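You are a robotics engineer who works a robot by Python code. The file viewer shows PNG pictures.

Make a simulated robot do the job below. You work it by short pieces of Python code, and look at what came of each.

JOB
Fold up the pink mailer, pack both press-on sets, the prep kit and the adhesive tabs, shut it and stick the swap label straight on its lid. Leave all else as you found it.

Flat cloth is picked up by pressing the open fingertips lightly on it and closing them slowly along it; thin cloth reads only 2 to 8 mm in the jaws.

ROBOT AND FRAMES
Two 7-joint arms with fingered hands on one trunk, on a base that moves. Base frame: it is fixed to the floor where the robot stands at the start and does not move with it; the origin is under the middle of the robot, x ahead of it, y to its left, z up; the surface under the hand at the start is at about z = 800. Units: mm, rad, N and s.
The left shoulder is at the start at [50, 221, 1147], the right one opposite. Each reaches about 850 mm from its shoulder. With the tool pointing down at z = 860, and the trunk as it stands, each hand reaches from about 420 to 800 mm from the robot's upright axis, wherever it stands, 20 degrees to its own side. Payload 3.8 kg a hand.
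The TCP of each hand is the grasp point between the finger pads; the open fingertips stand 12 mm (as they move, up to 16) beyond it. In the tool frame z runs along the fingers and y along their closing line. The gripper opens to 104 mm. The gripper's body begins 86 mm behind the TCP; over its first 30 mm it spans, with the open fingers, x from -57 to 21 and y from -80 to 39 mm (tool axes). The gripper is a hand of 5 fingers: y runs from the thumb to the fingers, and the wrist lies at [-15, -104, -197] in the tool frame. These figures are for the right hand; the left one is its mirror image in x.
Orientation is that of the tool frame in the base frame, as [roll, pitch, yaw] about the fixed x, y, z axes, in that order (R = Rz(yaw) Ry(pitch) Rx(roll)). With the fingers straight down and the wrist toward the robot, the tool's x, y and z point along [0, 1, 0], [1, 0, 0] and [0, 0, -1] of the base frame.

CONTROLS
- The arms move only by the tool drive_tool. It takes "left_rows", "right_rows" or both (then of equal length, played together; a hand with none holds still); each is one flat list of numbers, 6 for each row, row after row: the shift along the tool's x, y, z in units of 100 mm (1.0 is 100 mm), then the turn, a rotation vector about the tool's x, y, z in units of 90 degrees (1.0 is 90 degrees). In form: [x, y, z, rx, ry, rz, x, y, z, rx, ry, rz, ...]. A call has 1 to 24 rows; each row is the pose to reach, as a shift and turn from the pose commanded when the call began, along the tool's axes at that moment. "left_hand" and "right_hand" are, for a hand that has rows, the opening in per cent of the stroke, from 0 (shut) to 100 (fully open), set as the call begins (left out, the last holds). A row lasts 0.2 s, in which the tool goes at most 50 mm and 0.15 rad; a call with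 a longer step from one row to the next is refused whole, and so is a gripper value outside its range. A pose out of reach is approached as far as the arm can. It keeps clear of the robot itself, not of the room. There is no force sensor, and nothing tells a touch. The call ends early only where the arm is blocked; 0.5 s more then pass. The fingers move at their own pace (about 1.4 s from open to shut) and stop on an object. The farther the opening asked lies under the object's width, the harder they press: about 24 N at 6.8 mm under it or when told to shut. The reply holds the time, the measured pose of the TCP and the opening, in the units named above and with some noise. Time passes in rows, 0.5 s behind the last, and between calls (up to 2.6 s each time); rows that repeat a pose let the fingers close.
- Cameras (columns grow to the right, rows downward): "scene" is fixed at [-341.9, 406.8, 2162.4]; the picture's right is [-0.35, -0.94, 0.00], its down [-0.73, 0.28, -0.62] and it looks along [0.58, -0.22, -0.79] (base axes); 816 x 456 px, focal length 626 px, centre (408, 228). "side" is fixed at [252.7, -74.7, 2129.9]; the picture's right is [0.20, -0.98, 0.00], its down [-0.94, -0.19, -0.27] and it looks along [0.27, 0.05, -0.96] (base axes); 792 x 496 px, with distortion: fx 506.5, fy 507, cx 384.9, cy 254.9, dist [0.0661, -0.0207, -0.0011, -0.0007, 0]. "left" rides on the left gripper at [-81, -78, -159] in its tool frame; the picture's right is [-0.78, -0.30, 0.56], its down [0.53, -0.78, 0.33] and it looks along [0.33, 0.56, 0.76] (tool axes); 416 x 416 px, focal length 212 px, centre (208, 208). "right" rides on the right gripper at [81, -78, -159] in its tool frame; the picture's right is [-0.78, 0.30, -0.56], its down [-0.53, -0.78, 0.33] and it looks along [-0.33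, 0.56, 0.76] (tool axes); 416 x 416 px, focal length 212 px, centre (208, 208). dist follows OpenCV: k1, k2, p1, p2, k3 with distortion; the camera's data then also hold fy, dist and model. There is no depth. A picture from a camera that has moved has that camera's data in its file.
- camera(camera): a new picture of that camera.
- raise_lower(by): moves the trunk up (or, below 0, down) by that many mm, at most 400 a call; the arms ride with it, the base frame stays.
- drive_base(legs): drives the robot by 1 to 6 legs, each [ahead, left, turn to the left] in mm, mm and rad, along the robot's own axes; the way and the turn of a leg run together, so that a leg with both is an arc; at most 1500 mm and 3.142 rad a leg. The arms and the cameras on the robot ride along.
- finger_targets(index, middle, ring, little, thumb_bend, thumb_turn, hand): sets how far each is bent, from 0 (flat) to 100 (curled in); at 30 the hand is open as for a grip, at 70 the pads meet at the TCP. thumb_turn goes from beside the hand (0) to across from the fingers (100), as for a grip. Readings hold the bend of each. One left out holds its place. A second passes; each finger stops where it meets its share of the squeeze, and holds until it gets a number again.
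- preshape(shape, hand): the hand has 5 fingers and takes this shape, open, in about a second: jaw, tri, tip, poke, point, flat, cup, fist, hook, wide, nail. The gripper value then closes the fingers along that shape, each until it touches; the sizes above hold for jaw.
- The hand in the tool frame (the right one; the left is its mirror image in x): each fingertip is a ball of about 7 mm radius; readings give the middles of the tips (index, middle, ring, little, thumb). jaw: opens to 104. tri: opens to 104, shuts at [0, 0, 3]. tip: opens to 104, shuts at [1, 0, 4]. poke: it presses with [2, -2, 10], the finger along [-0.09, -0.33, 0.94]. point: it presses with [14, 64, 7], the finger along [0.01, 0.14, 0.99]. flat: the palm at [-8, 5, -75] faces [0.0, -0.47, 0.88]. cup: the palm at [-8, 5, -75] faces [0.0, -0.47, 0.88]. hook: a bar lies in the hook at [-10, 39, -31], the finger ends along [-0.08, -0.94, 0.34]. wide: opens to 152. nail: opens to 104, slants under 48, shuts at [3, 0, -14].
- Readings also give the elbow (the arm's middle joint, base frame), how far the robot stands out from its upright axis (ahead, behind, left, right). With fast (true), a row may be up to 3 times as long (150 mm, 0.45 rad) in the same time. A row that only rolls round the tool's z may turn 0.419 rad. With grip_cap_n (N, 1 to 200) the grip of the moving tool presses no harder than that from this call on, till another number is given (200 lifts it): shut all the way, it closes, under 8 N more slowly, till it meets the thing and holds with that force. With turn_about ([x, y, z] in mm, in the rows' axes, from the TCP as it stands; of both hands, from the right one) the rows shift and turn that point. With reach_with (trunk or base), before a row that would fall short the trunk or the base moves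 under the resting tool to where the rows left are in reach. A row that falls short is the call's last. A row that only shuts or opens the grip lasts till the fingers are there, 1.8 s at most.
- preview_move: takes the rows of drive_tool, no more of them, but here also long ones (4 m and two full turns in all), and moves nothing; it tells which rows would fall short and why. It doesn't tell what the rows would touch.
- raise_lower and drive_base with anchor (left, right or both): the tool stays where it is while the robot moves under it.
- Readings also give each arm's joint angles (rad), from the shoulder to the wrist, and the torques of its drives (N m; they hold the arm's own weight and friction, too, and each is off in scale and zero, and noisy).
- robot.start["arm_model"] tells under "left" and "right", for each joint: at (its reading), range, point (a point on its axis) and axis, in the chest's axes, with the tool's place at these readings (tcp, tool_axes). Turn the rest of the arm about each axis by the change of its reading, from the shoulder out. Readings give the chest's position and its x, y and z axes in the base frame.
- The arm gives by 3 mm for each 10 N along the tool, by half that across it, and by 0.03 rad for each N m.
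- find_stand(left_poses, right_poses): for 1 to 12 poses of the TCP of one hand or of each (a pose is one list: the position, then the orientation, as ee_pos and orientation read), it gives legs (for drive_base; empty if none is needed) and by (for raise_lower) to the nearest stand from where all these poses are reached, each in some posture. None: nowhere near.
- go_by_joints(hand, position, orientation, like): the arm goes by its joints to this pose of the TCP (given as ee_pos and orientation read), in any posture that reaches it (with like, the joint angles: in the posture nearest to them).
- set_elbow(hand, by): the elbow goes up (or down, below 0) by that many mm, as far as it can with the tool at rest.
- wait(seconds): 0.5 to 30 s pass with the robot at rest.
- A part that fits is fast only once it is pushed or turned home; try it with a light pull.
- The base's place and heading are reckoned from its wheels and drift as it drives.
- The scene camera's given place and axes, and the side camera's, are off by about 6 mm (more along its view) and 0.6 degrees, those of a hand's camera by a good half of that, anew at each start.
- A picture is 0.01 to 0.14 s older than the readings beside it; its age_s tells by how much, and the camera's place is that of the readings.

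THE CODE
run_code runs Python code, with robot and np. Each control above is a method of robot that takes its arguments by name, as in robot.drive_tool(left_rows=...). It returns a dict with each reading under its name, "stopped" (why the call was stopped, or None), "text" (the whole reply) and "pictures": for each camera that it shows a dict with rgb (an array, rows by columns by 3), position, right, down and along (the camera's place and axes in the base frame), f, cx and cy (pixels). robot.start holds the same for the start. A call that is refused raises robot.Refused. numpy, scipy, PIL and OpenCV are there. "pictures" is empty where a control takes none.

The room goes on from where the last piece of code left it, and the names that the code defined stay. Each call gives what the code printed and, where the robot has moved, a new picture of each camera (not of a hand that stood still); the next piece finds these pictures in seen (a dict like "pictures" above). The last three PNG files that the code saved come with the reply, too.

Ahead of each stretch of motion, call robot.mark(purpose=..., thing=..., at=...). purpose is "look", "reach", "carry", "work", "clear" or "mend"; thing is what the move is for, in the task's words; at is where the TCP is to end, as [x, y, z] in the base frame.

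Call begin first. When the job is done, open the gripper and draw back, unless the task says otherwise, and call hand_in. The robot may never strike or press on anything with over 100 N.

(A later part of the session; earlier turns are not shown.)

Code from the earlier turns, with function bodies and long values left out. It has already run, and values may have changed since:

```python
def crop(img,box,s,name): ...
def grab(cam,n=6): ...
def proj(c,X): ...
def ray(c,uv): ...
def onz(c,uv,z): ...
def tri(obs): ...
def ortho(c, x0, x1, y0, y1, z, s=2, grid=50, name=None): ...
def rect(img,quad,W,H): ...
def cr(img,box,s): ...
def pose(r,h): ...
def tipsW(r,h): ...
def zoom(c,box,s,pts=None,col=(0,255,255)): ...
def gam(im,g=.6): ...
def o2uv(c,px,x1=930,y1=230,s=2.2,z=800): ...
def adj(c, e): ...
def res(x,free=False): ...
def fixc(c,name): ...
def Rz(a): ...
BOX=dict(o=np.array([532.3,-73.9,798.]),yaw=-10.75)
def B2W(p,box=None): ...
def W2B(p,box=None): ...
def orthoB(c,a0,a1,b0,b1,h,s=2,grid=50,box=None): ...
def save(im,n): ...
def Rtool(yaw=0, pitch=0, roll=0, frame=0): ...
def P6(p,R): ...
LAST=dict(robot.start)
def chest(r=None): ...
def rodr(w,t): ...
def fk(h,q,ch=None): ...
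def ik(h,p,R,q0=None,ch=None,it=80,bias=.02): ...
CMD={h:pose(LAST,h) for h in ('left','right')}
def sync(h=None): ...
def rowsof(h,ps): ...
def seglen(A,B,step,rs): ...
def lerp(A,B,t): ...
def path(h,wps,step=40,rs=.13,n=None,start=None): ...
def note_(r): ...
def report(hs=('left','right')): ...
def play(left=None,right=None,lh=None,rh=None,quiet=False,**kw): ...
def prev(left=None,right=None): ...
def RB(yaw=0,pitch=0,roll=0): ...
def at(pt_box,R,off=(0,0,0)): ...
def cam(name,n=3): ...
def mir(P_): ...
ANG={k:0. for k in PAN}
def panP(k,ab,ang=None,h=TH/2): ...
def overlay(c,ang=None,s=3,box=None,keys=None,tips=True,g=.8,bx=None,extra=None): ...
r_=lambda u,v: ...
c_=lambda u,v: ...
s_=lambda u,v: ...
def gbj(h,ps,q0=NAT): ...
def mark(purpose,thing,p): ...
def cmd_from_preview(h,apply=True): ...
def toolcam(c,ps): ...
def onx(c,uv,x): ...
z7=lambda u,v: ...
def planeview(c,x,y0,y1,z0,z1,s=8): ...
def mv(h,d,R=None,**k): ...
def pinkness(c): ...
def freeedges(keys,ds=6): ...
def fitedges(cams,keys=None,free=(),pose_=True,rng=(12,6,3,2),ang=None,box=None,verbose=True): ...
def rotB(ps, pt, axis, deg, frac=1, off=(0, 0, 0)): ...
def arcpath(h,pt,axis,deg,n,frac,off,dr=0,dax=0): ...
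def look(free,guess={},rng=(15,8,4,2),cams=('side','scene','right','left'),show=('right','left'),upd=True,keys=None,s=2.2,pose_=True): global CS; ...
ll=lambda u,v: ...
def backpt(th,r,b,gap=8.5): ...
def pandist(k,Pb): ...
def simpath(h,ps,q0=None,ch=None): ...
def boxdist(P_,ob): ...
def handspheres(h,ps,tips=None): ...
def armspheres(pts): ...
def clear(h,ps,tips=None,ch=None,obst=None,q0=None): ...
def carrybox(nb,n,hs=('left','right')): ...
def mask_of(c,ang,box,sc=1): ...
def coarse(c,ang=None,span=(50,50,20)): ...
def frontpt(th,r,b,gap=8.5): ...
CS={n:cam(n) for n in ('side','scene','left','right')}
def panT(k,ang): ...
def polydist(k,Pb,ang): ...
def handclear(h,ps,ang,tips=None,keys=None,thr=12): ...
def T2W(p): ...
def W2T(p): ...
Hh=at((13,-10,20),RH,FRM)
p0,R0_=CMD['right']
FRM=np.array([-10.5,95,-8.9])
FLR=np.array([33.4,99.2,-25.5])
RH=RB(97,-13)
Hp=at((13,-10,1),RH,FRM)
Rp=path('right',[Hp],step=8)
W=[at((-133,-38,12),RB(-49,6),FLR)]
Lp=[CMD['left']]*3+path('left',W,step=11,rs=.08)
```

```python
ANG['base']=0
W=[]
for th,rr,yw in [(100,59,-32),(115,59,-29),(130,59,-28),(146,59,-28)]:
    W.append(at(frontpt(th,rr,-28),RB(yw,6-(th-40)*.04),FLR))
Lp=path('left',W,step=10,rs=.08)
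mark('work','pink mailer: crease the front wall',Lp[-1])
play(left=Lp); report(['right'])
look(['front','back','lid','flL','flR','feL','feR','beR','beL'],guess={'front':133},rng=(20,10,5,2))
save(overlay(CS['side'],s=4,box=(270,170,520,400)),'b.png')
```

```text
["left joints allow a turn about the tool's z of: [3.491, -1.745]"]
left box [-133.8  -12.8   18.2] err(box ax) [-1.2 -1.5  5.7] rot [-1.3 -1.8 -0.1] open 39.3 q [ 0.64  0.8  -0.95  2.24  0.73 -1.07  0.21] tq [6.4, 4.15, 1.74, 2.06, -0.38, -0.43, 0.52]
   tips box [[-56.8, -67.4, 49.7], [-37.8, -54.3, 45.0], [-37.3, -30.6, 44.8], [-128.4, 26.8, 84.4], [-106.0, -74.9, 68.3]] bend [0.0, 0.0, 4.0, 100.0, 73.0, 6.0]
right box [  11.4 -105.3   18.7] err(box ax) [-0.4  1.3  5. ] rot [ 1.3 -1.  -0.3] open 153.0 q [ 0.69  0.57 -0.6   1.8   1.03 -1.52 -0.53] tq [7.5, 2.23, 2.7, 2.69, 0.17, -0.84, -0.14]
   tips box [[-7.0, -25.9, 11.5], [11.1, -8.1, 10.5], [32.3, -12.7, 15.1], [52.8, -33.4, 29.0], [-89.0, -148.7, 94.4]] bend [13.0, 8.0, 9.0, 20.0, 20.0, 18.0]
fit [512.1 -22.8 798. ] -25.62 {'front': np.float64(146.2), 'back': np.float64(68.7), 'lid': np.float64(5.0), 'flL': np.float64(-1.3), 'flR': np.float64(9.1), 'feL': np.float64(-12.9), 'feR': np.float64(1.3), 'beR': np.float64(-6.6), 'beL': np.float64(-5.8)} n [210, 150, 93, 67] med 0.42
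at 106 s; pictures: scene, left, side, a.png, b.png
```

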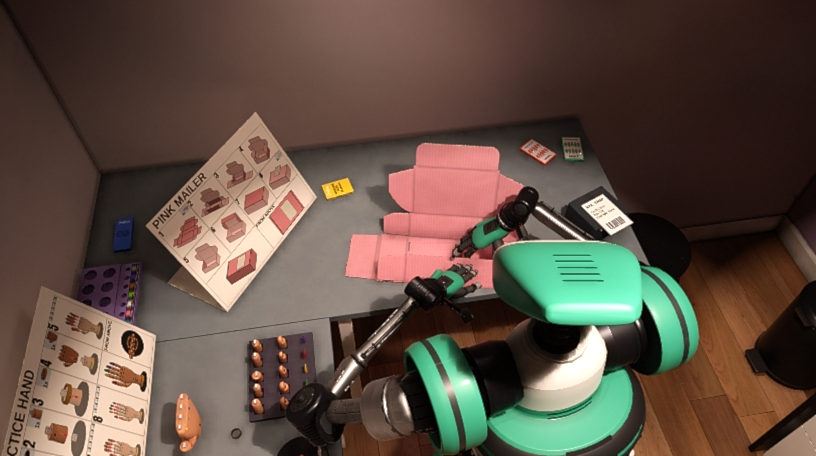

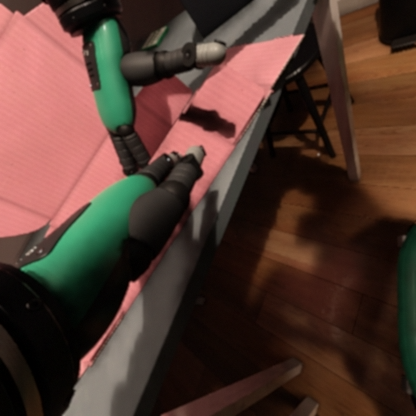

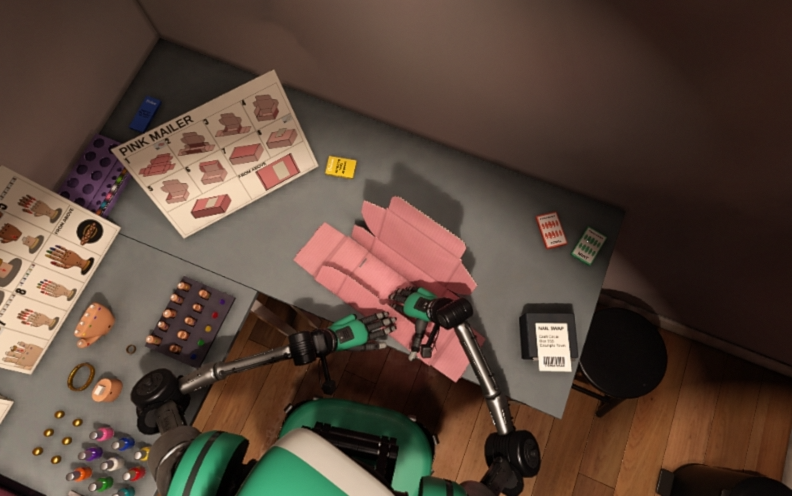

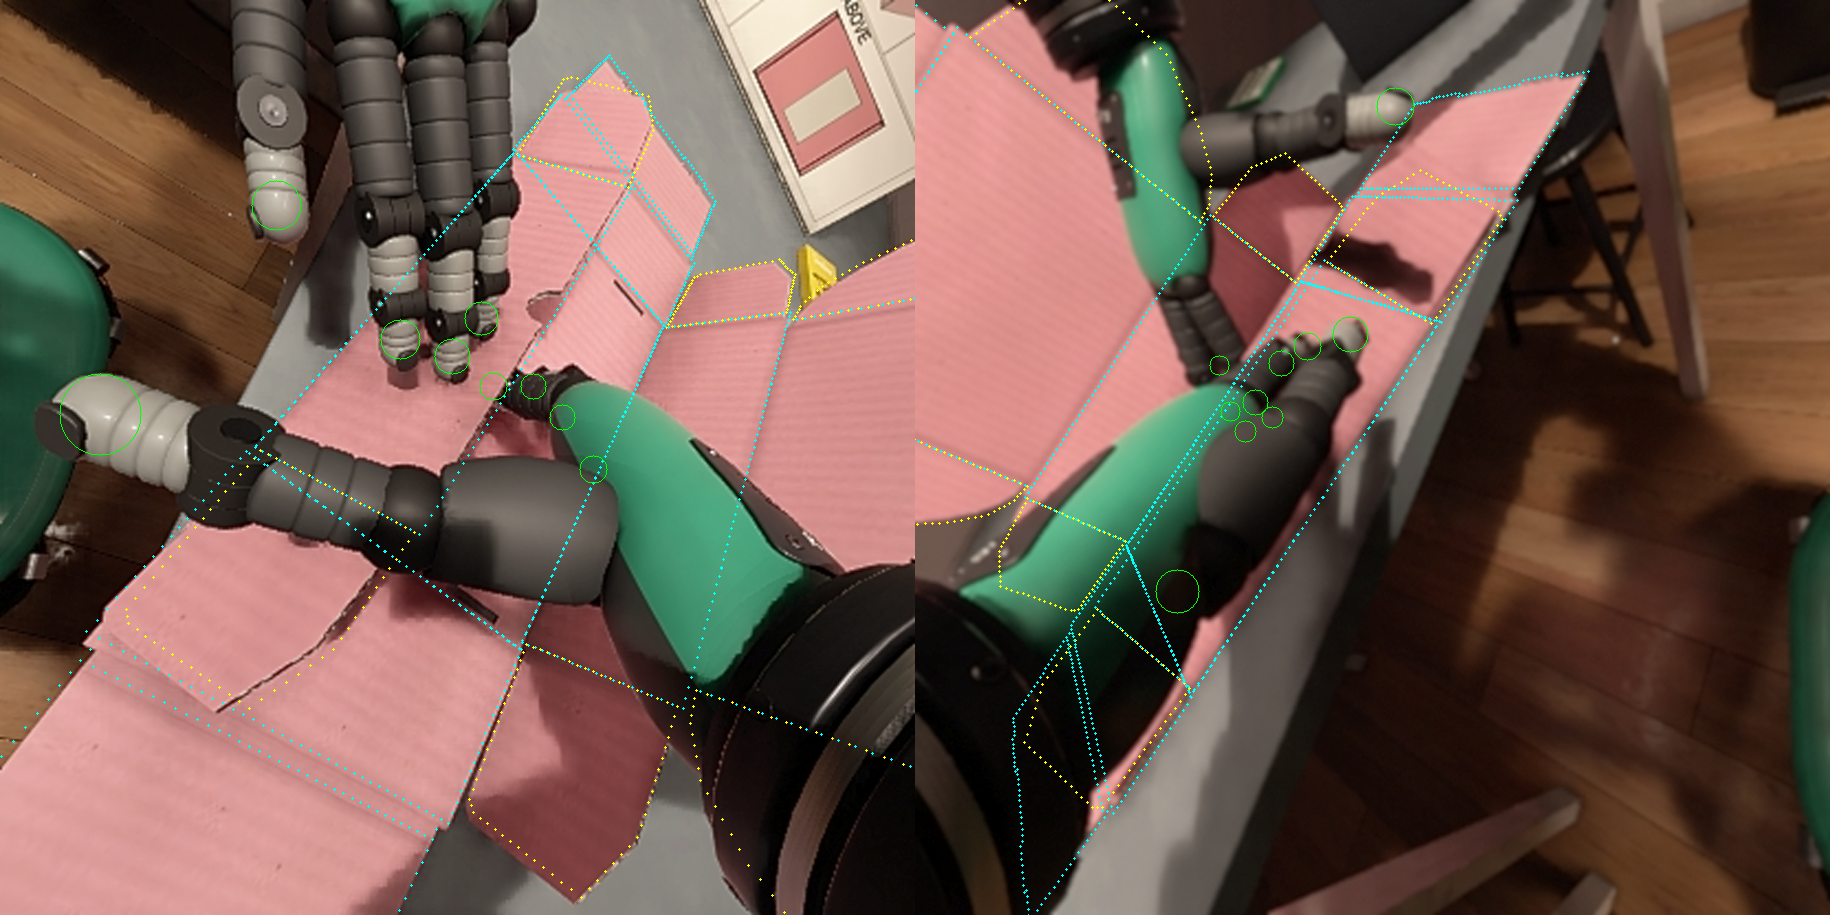

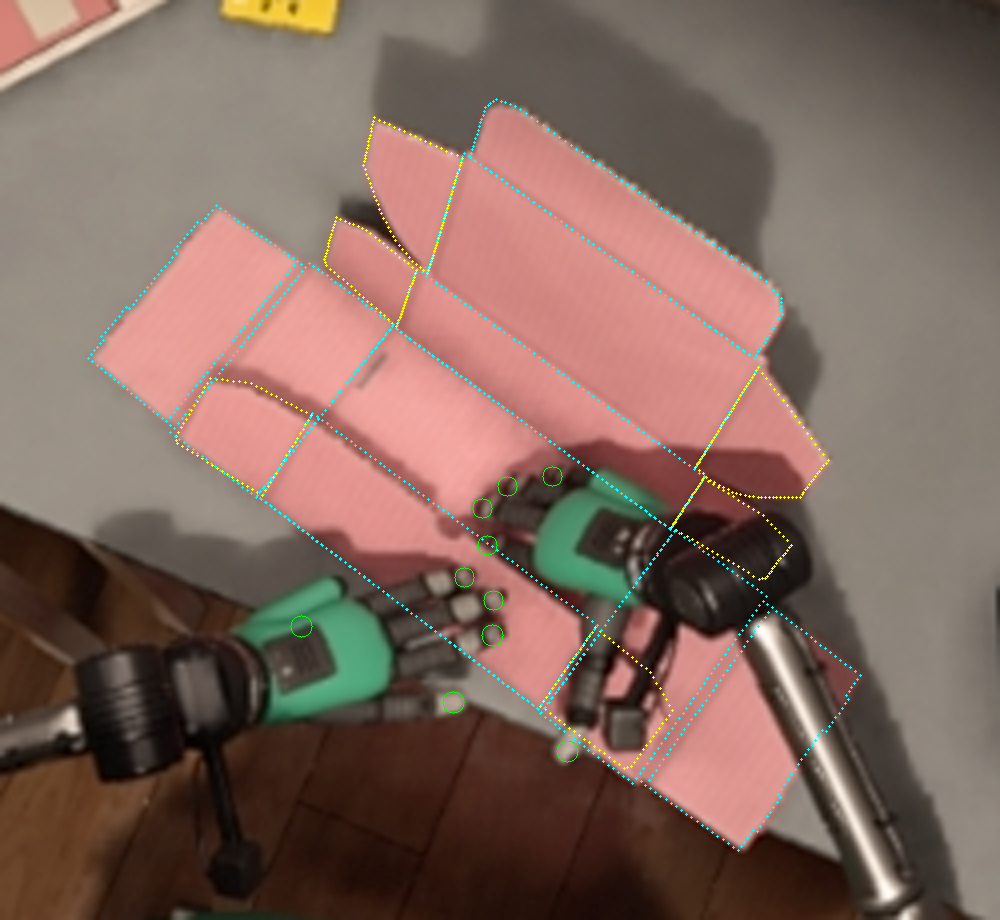

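```python
JAWL=np.array([[-6,59,3],[11,59,4],[28,60,0],[43,57,-19],[0,-60,2.]]); JAWR=JAWL*[-1,1,1]
SHUTL=np.array([[-6,7,4],[11,7,4],[27,8,0],[42,10,-12],[0,-8,3.]]); SHUTR=SHUTL*[-1,1,1]
def jaw(h,pc):
    t=(SHUTL+(JAWL-SHUTL)*pc/100); return t if h=='left' else t*[-1,1,1]
W=[]
for th,rr,yw in [(130,59,-28),(115,59,-28),(100,59,-28),(78,60,-28)]:
    W.append(at(frontpt(th,rr,-26),RB(yw,3),FLR)+(13,))
for bb in (10,30,50):
  for pit in (3,10):
    G=at((-77,bb,51),RB(0,pit)); Gup=at((-80,bb,100),RB(0,pit))
    Lp=path('left',W+[at((-160,5,90),RB(-15,pit))+(30,),Gup+(30,),G+(20,)],rs=.1)
    print(bb,pit); clear('left',Lp,tips=jaw('left',40))
```

```text
10 3
left n 13 ikerr 0.0 q [ 0.74  0.59 -0.95  2.15  0.44 -1.38  0.69] elbow [208. 364. 947.] min elbow z 947 {}
10 10
left n 13 ikerr 0.0 q [ 0.64  0.63 -0.92  2.21  0.3  -1.27  0.71] elbow [185. 375. 937.] min elbow z 937 {}
30 3
left n 13 ikerr 0.0 q [ 0.73  0.64 -0.91  2.14  0.48 -1.35  0.66] elbow [203. 377. 952.] min elbow z 952 {}
30 10
left n 13 ikerr 0.3 q [ 0.64  0.68 -0.89  2.21  0.35 -1.23  0.68] elbow [180. 387. 944.] min elbow z 944 {}
50 3
left n 14 ikerr 0.0 q [ 0.73  0.68 -0.88  2.14  0.52 -1.31  0.62] elbow [197. 388. 957.] min elbow z 957 {}
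50 10
left n 14 ikerr 4.9 q [ 0.63  0.73 -0.85  2.2   0.4  -1.19  0.66] elbow [175. 399. 951.] min elbow z 951 {}
at 106 s; pictures: none, as the robot has not moved
```

```python
note_(robot.wait(seconds=6))
Lp=path('left',W+[at((-165,10,92),RB(-12,6))+(30,)],rs=.1)
mark('reach','pink mailer: let the front wall rise and go to its top edge',Lp[-1])
play(left=Lp); report(['right'])
look(['front','back','lid','flL','flR','feL','feR','beR','beL'],guess={'front':82,'feL':-7,'feR':-7},rng=(20,10,5,2))
save(overlay(CS['side'],s=4,box=(270,170,520,400)),'b.png')
```

```text
["left joints allow a turn about the tool's z of: [4.014, 0.0]"]
left box [-165.6   10.3   90.3] err(box ax) [-0.6  0.3 -1.7] rot [-0.2 -0.   0.3] open 39.3 q [ 0.6   0.9  -0.8   2.51  0.61 -1.28  0.59] tq [7.63, 3.28, 3.98, 4.88, -0.63, 0.63, 0.38]
   tips box [[-77.6, -19.6, 125.7], [-62.8, 0.3, 120.5], [-66.2, 23.3, 125.1], [-174.1, 51.3, 155.3], [-123.4, -40.3, 143.2]] bend [0.0, 0.0, 0.0, 100.0, 73.0, 6.0]
right box [   8.3 -106.6   20.3] err(box ax) [0.2 0.  6.6] rot [ 1.6 -1.1 -0.2] open 158.4 q [ 0.69  0.57 -0.6   1.8   1.03 -1.52 -0.53] tq [6.17, 3.06, 2.92, 2.43, -0.12, -0.75, -0.08]
   tips box [[-9.0, -15.6, 21.6], [8.7, -9.7, 10.8], [30.1, -14.2, 17.3], [50.5, -35.2, 31.0], [-92.4, -149.4, 95.9]] bend [6.0, 7.0, 9.0, 20.0, 21.0, 18.0]
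fit [512.6 -23.  798. ] -25.19 {'front': np.float64(82.2), 'back': np.float64(67.1), 'lid': np.float64(7.6), 'flL': np.float64(2.3), 'flR': np.float64(10.4), 'feL': np.float64(-0.5), 'feR': np.float64(-0.5), 'beR': np.float64(-7.1), 'beL': np.float64(-4.3)} n [230, 154, 131, 100] med 0.36
at 114 s; pictures: scene, right, left, side, a.png, b.png
```

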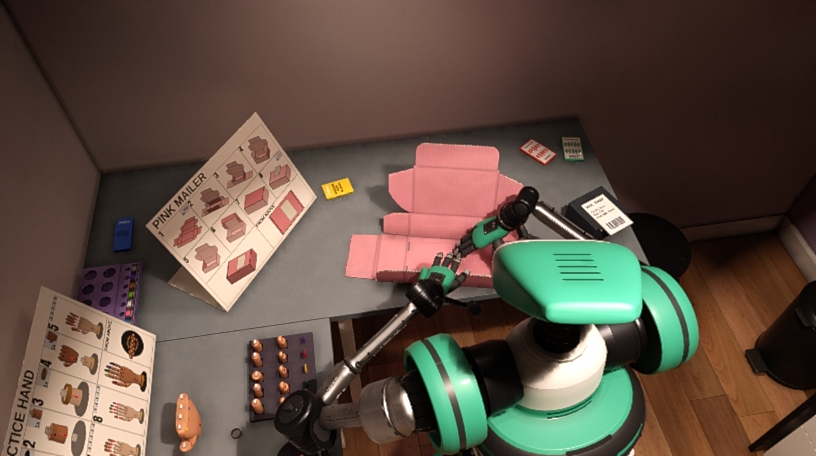

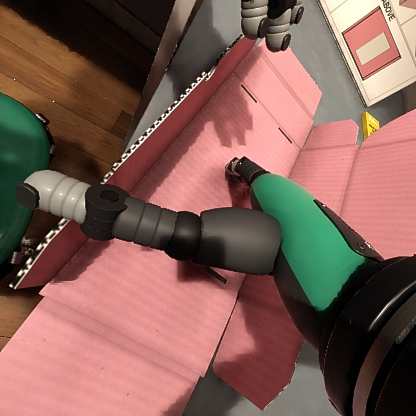

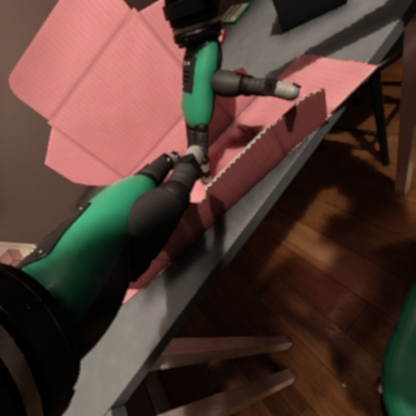

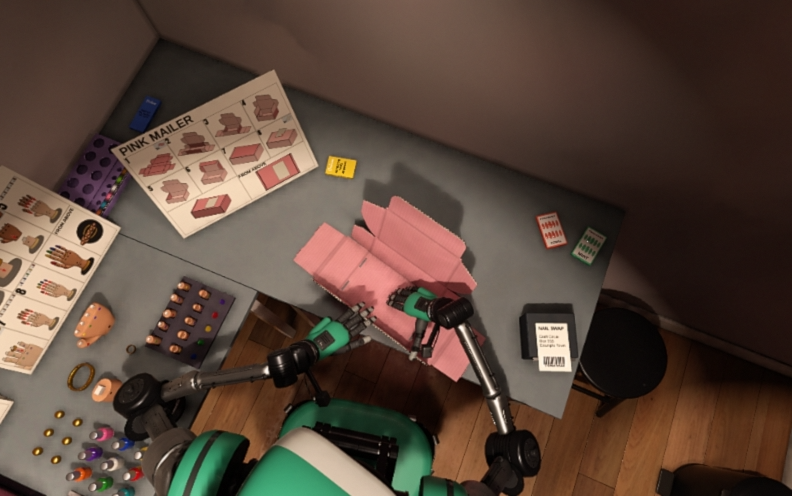

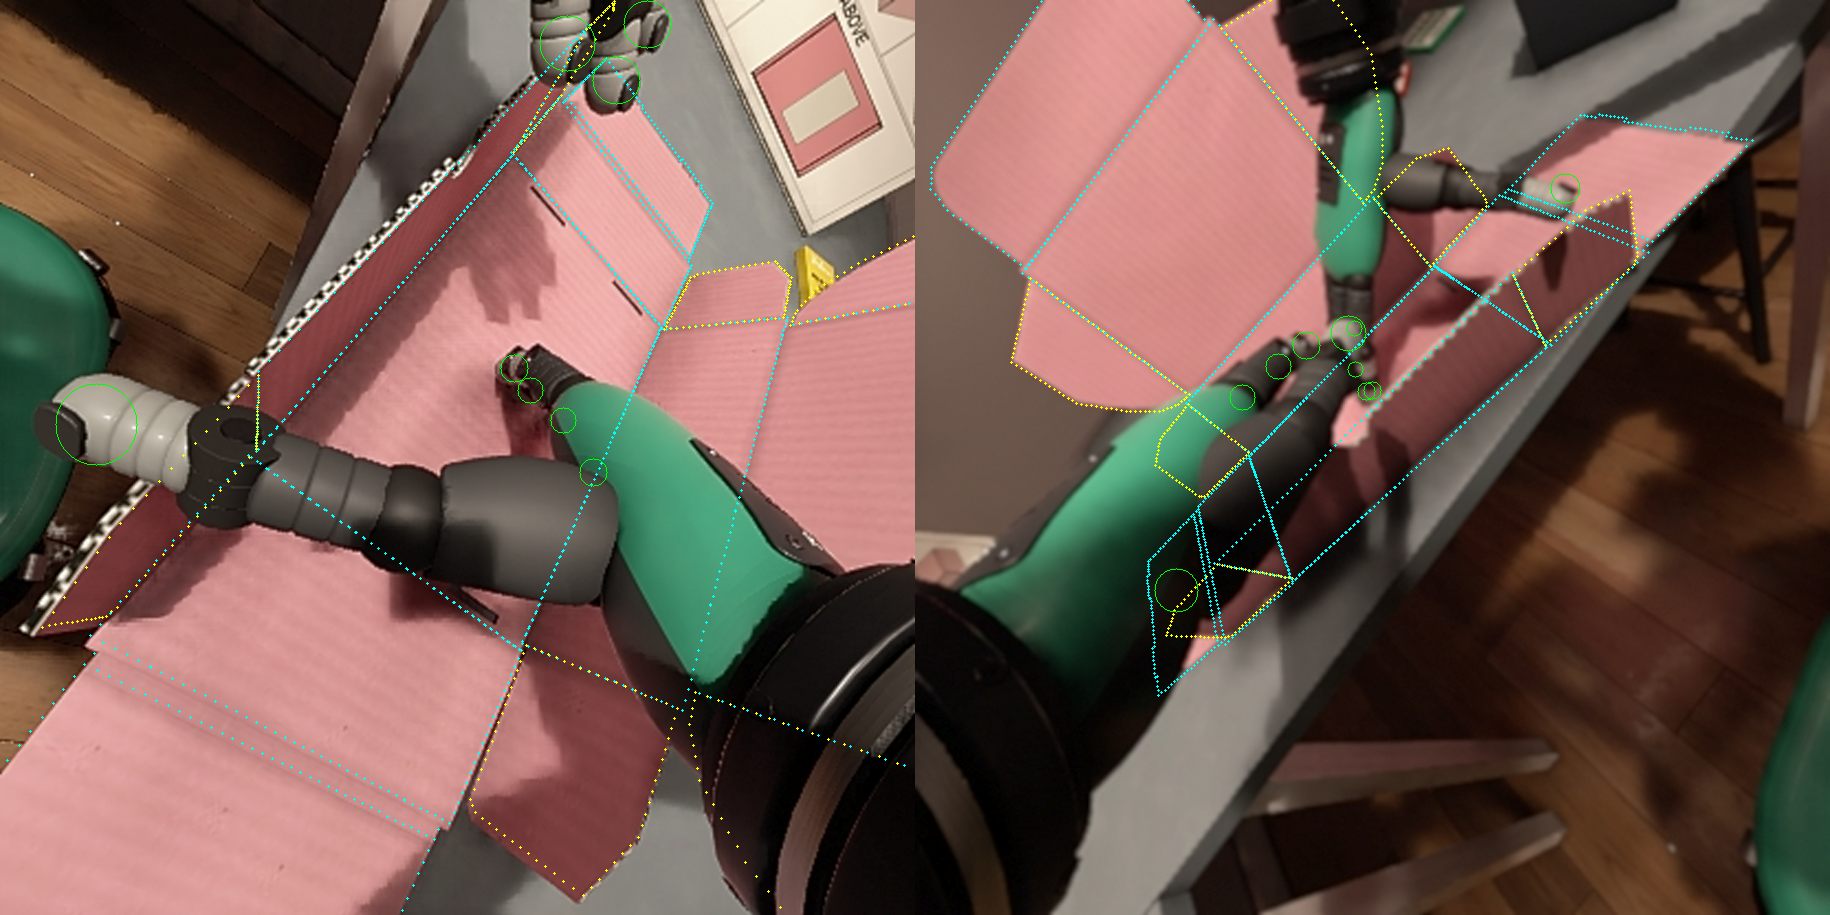

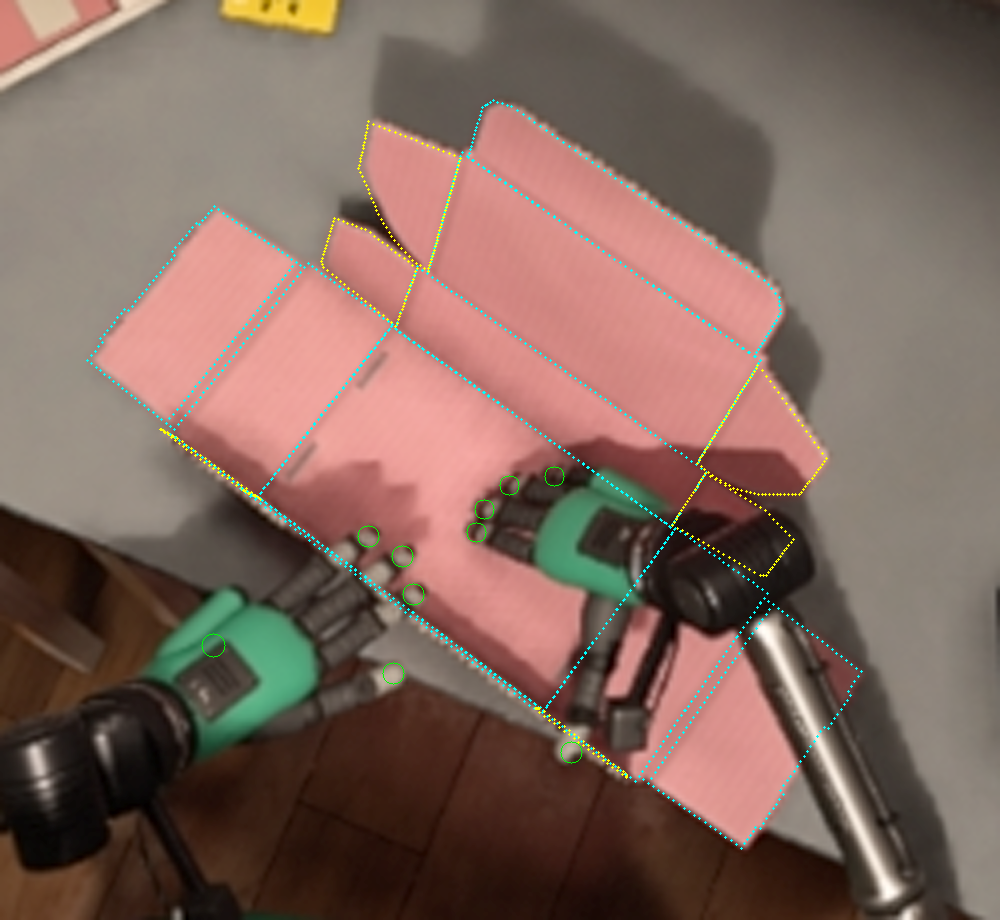

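```python
G=at((-79,25,51),RB(0,4)); Gup=at((-84,25,98),RB(0,4))
mark('reach','pink mailer: hold it by the front wall',G)
note_(robot.preshape(shape='jaw',hand='left'))
Lp=path('left',[Gup+(25,),G+(16,)],rs=.1)
clear('left',Lp,tips=jaw('left',45))
play(left=Lp,lh=45)
print(LAST['left_fingertips'])
look(['front','back','lid','flL','flR','feL','feR','beR','beL'],rng=(8,4,2))
```

```text
left n 7 ikerr 0.0 q [ 0.71  0.63 -0.91  2.16  0.44 -1.35  0.67] elbow [199. 374. 947.] min elbow z 947 {}
["left joints allow a turn about the tool's z of: [3.84, -1.047]"]
left box [-80.   26.8  49.4] err(box ax) [-1.   1.8 -1.6] rot [ 0.2  0.1 -0.1] open 46.4 q [ 0.71  0.64 -0.92  2.16  0.44 -1.34  0.67] tq [10.67, 2.28, 3.85, 5.7, -0.55, 0.53, 0.29]
   tips box [[-49.9, 20.8, 47.7], [-49.6, 38.6, 47.6], [-48.9, 53.6, 50.1], [-47.8, 70.1, 63.3], [-111.5, 27.2, 44.4]] bend [52.0, 52.0, 52.0, 52.0, 52.0, 100.0]
[[-6.0, 30.0, 3.7], [11.8, 30.2, 3.9], [26.8, 31.1, 1.5], [43.4, 33.0, -11.6], [0.3, -31.7, 2.9]]
fit [512. -25. 798.] -25.12 {'front': np.float64(82.0), 'back': np.float64(66.6), 'lid': np.float64(7.9), 'flL': np.float64(7.1), 'flR': np.float64(12.6), 'feL': np.float64(-1.1), 'feR': np.float64(-0.6), 'beR': np.float64(-1.9), 'beL': np.float64(-3.4)} n [235, 165, 153, 45] med 0.43
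at 117 s; pictures: scene, left, side, a.png
```

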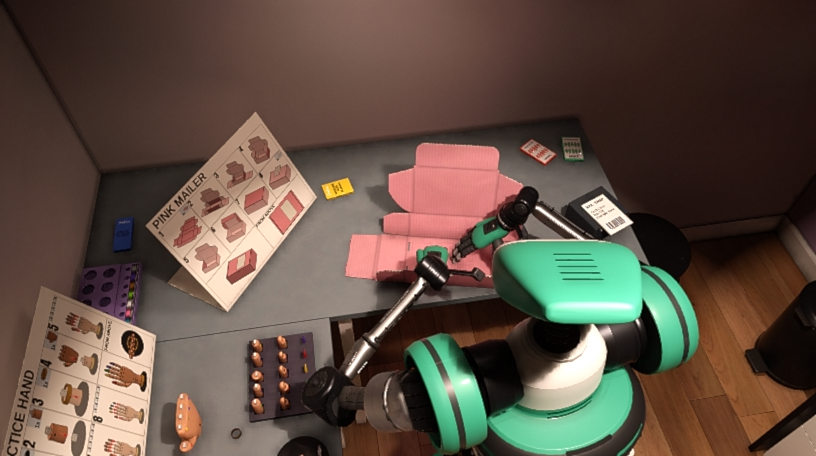

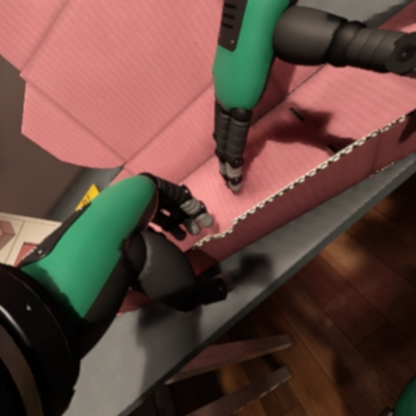

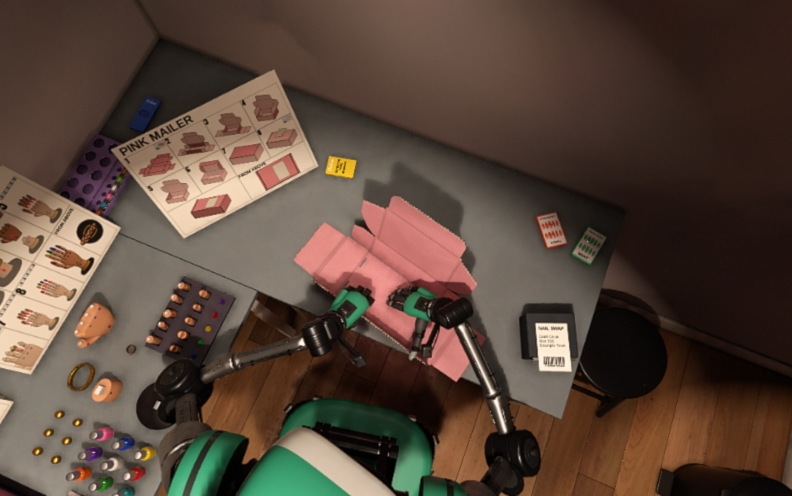

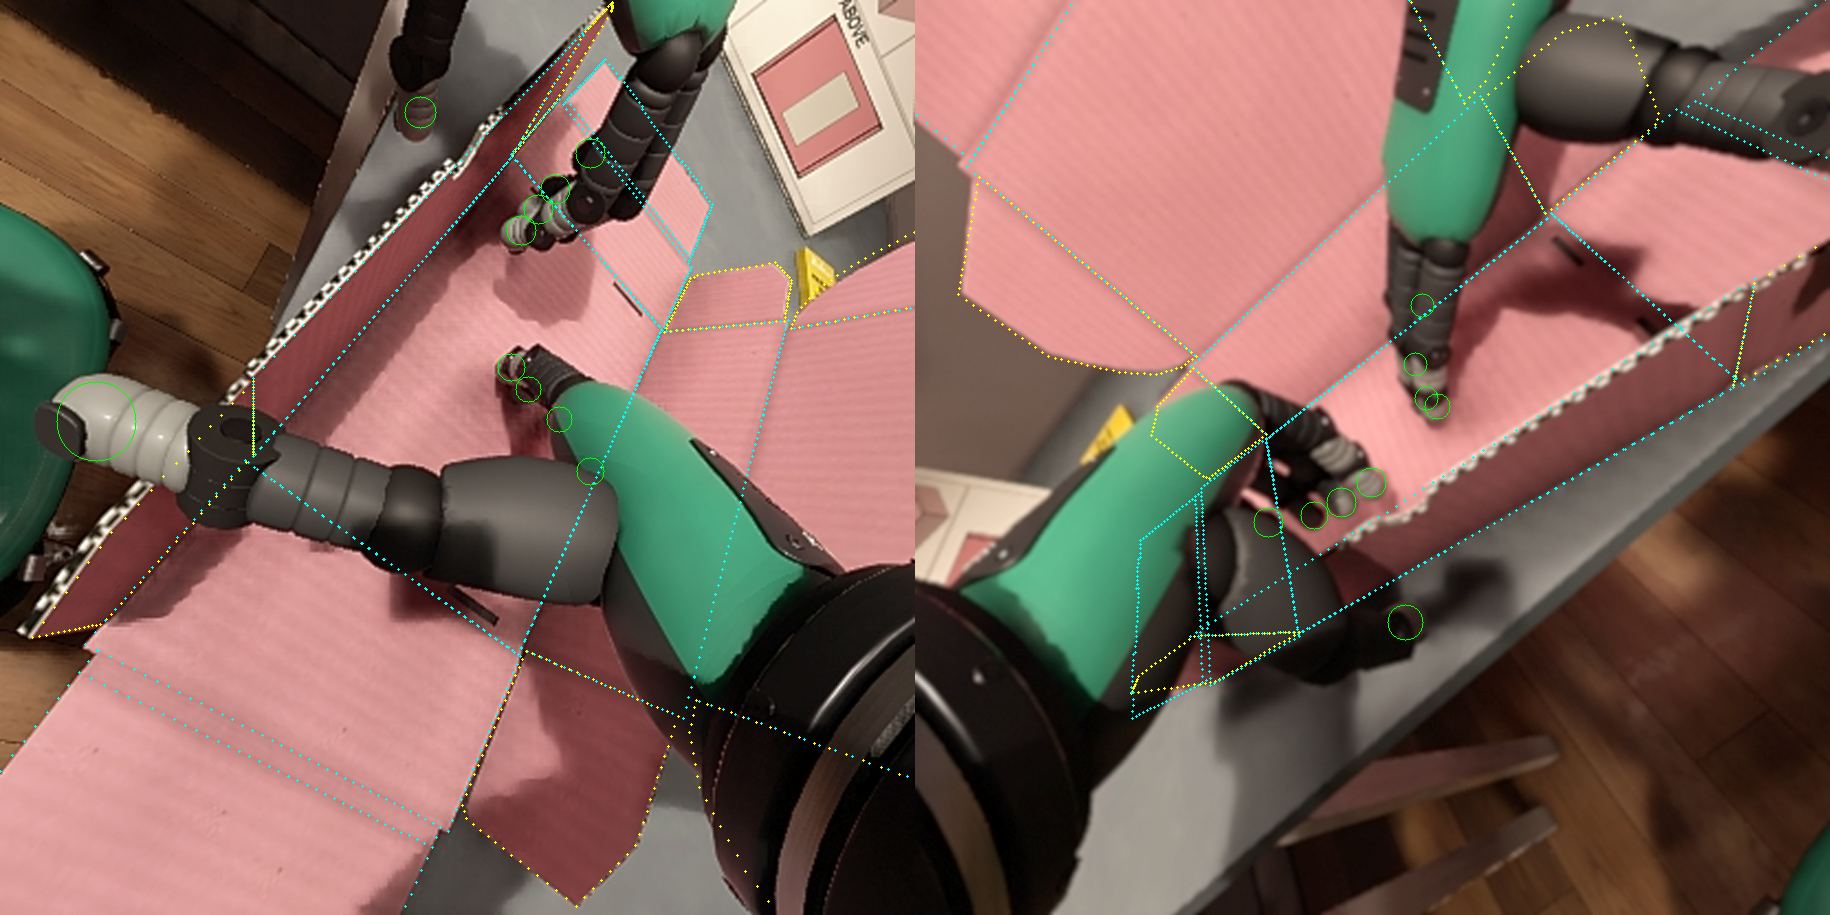

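```python
BOX.update(o=np.array([512.4,-23.6,798.]),yaw=-25.15)
mark('work','pink mailer: hold it by the front wall',CMD['left'])
play(left=[CMD['left']],lh=0)
print(LAST['left_fingertips'])
look(['front','back','lid','flL','flR','feL','feR','beR','beL'],rng=(8,4,2),upd=False)
```

```text
["left joints allow a turn about the tool's z of: [3.84, -1.047]"]
left box [-79.7  27.6  49.6] err(box ax) [-0.6  1.9 -1.4] rot [ 0.2  0.  -0.3] open 0.1 q [ 0.71  0.64 -0.91  2.16  0.44 -1.34  0.67] tq [9.38, 1.51, 3.5, 5.97, -0.24, 0.48, 0.31]
   tips box [[-77.2, 21.4, 45.9], [-76.5, 37.9, 48.2], [-77.5, 55.6, 49.0], [-78.1, 69.4, 62.6], [-88.5, 27.6, 46.1]] bend [70.0, 71.0, 71.0, 72.0, 69.0, 100.0]
[[-6.2, 2.2, 3.8], [10.4, 3.0, 1.6], [28.1, 1.9, 0.8], [41.9, 2.2, -12.8], [0.0, -9.1, 2.9]]
fit [512.7 -25.  798. ] -25.05 {'front': np.float64(78.8), 'back': np.float64(66.5), 'lid': np.float64(8.5), 'flL': np.float64(5.9), 'flR': np.float64(12.9), 'feL': np.float64(-1.1), 'feR': np.float64(-0.8), 'beR': np.float64(-0.3), 'beL': np.float64(-2.7)} n [224, 163, 132, 47] med 0.41
at 120 s; pictures: scene, left, side, a.png
```

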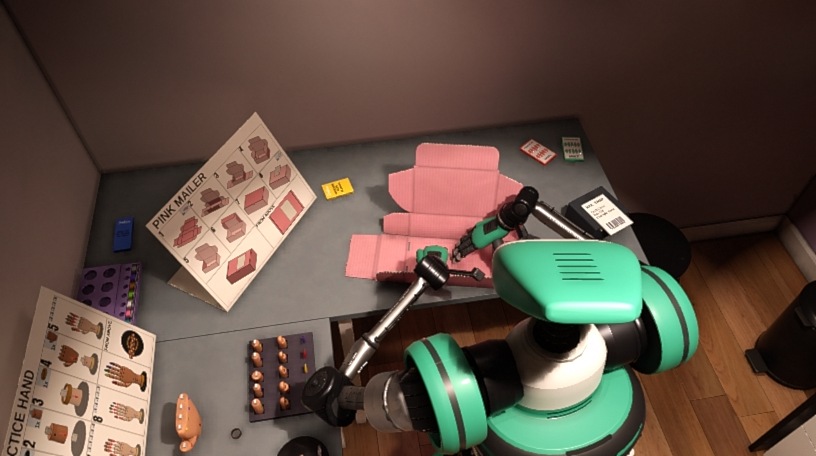

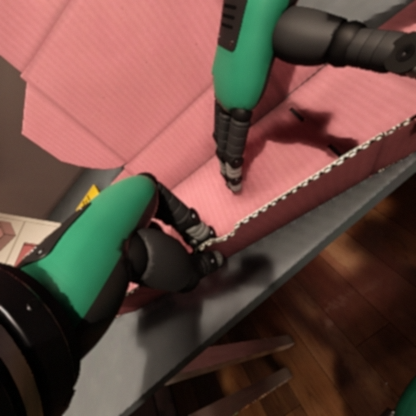

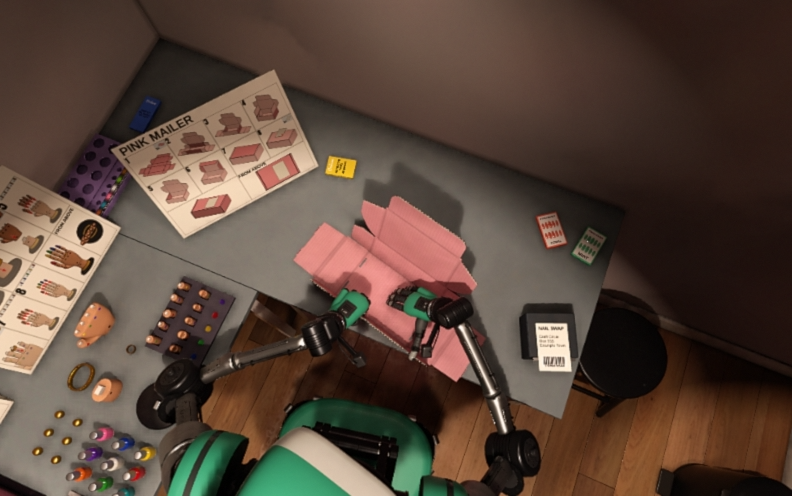

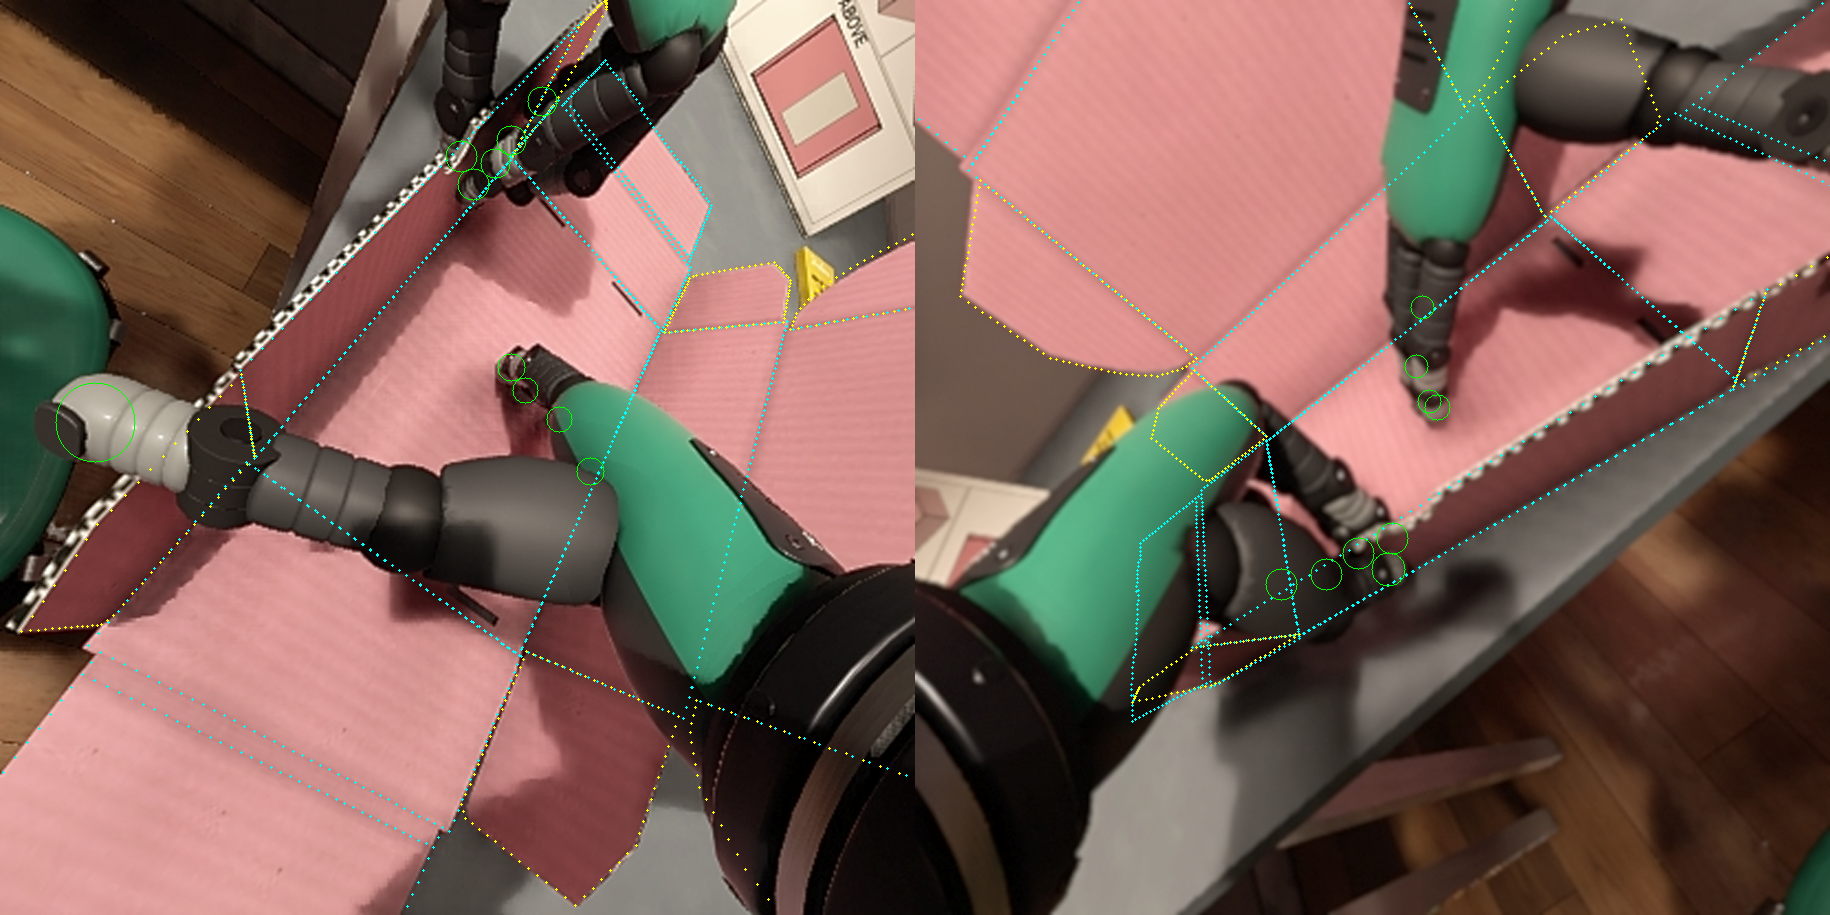

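```python
print(LAST['right_fingertips'])
FRI=np.array(LAST['right_fingertips'][0])
def earpt(which,psi,r,z,wall=87,gap=8):
    sa=-1 if which[0]=='f' else 1; sb=1 if which[-1]=='L' else -1; t=np.radians(psi); w=np.radians(wall)
    u=r*np.sin(t)-gap*np.cos(t); v=r*np.cos(t)+gap*np.sin(t)      # u inward from the wall plane, v outward along the wall
    return np.array([sa*(74.2+(z-1)/np.tan(w)-u/np.sin(w)),sb*(115.5+v),z])
CURL=np.array([[11,90,-17],[-11,-6,-58],[-26,-8,-62],[-38,-9.5,-66.5],[104.1,-45.8,-68.9]])
Lp=[rotB(CMD['left'],(-74.2,0,1),(0,1,0),d) for d in (4,8)]
Lp[-1]=(Lp[-1][0]-[0,0,1.5],Lp[-1][1])
for yw in (100,115):
    RE=RB(yw,-17)
    S0=at(earpt('feR',-22,52,42),RE,FRI)
    Rp=path('right',[at((-12,-45,40),RB(98,-14),FRI)+(25,),at((-45,-135,105),RB(yw,-17),FRI)+(45,),at((-112,-168,98),RE,FRI)+(45,),S0+(30,)])
    Ra=path('right',[at(earpt('feR',p_,52,42),RB(yw-(yw-95)*p_/150,-17),FRI) for p_ in range(0,151,15)],step=16,start=S0)
    o=clear('right',Rp); print([x[0][3].round(2) for x in o]); clear('right',Ra,tips=CURL,q0=o[-1][0])
    print([handclear('right',P_,{**ANG,'front':87},thr=5) for P_ in Rp])
    CL,rL=handspheres('left',Lp[-1]); print('hand-hand',min((np.linalg.norm(handspheres('right',P_,CURL)[0][:,None]-CL[None],axis=2)-rL[None]-handspheres('right',P_,CURL)[1][:,None]).min() for P_ in Rp+Ra).round())
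    prev(right=Rp+Ra)
```

```text
[[7.3, 90.3, -19.1], [-10.4, 96.1, -8.4], [-31.7, 88.5, -14.0], [-49.8, 63.2, -22.9], [104.1, -45.8, -68.9]]
right n 8 ikerr 0.0 q [ 0.22  1.01 -0.24  2.33  1.24 -1.55 -0.51] elbow [  92. -466.  990.] min elbow z 951 {}
[np.float64(1.82), np.float64(1.89), np.float64(2.0), np.float64(2.1), np.float64(2.24), np.float64(2.4), np.float64(2.37), np.float64(2.33)]
right n 10 ikerr 0.0 q [ 0.61  0.71 -0.52  2.04  1.07 -1.66 -0.42] elbow [ 177. -402.  954.] min elbow z 954 {}
[{}, {}, {}, {}, {}, {}, {'feR': (0.3, 28)}, {'feR': (-5.1, 25)}]
hand-hand 61.0
every row is in reach
right n 8 ikerr 0.0 q [ 0.4   0.96 -0.36  2.2   1.31 -1.63 -0.78] elbow [ 121. -456.  985.] min elbow z 950 {}
[np.float64(1.82), np.float64(1.87), np.float64(1.93), np.float64(1.98), np.float64(2.12), np.float64(2.28), np.float64(2.24), np.float64(2.2)]
right n 10 ikerr 0.0 q [ 0.61  0.72 -0.53  2.04  1.08 -1.66 -0.42] elbow [ 177. -403.  954.] min elbow z 954 {}
[{}, {}, {}, {}, {}, {}, {'feR': (-2.0, 28)}, {'feR': (-8.1, 25)}]
hand-hand 61.0
every row is in reach
at 120 s; pictures: scene, side
```

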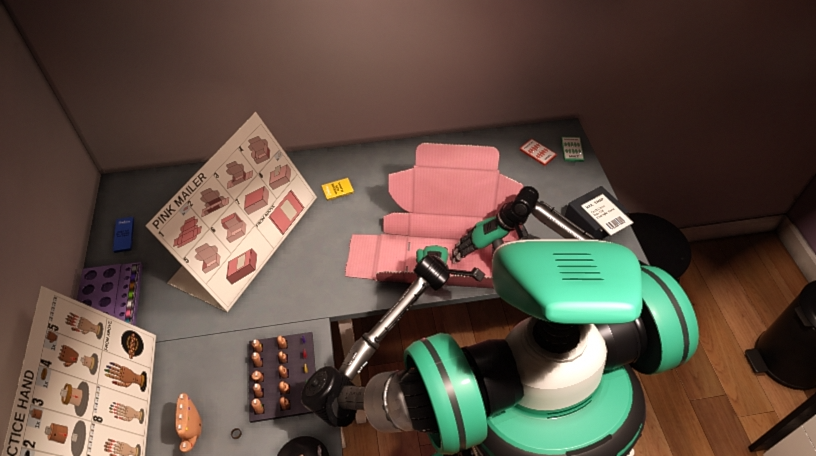

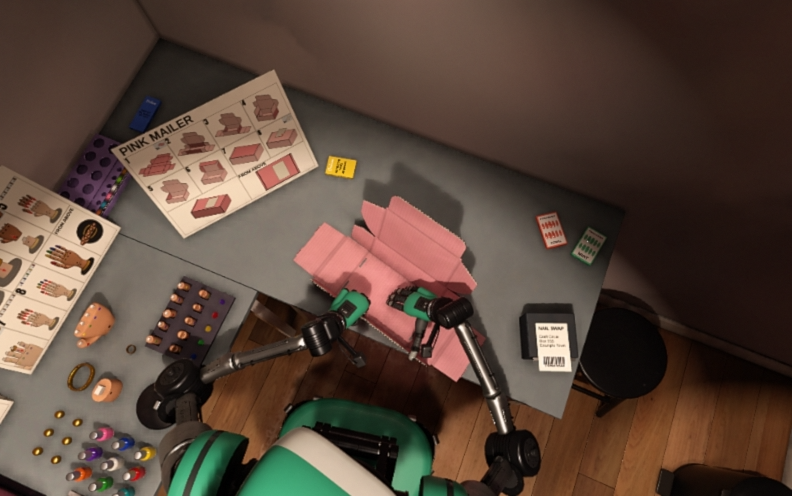

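```python
RE=RB(105,-17)
Rp=[CMD['right']]*2+path('right',[at((-8,-45,42),RB(98,-14),FRI)+(25,),at((-45,-135,112),RE,FRI)+(40,)])
mark('reach','pink mailer: front right ear',at(earpt('feR',-22,52,42),RE,FRI))
play(left=Lp,right=Rp)
note_(robot.finger_targets(index=5,middle=100,ring=100,little=100,hand='right')); print(LAST['right_fingertips'],LAST['right_bend'])
look(['front','back','lid','flL','flR','feL','feR','beR','beL'],guess={'front':87},rng=(8,4,2))
```

```text
["left joints allow a turn about the tool's z of: [3.491, -0.873]", "right joints allow a turn about the tool's z of: [1.571, -2.793]"]
left box [-71.2  26.1  49.8] err(box ax) [0.9 0.5 0.1] rot [-0.1 -0.1 -0.4] open 0.1 q [ 0.8   0.55 -0.91  2.06  0.56 -1.47  0.62] tq [10.47, 1.22, 3.05, 4.39, -0.58, -0.12, 0.42]
   tips box [[-69.3, 19.9, 45.9], [-68.6, 38.3, 46.9], [-69.1, 54.2, 48.8], [-67.8, 68.0, 62.4], [-81.2, 26.1, 47.1]] bend [70.0, 71.0, 71.0, 72.0, 69.0, 100.0]
right box [ -13.  -223.4  119.6] err(box ax) [ 1.2 -1.5 -0.5] rot [-0.3 -0.2 -0.1] open 158.4 q [ 0.7   0.91 -0.41  2.09  1.38 -1.75 -0.59] tq [9.66, 4.99, 7.18, 2.46, 0.49, 0.31, -0.07]
   tips box [[-43.6, -136.4, 111.0], [-26.1, -129.5, 101.0], [-5.0, -129.6, 106.8], [17.9, -145.7, 122.9], [-108.0, -272.7, 198.5]] bend [6.0, 8.0, 9.0, 20.0, 21.0, 18.0]
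[[10.9, 91.8, -19.7], [-11.3, 40.1, 8.4], [-30.9, 36.5, 3.6], [-51.6, 19.9, -10.2], [104.1, -45.8, -68.9]] [3.0, 43.0, 46.0, 58.0, 21.0, 18.0]
fit [511.8 -26.  798. ] -24.97 {'front': np.float64(85.5), 'back': np.float64(69.3), 'lid': np.float64(4.1), 'flL': np.float64(1.4), 'flR': np.float64(13.2), 'feL': np.float64(0.0), 'feR': np.float64(5.9), 'beR': np.float64(-8.5), 'beL': np.float64(-3.8)} n [190, 191, 117, 58] med 0.46
at 123 s; pictures: scene, right, left, side, a.png
```

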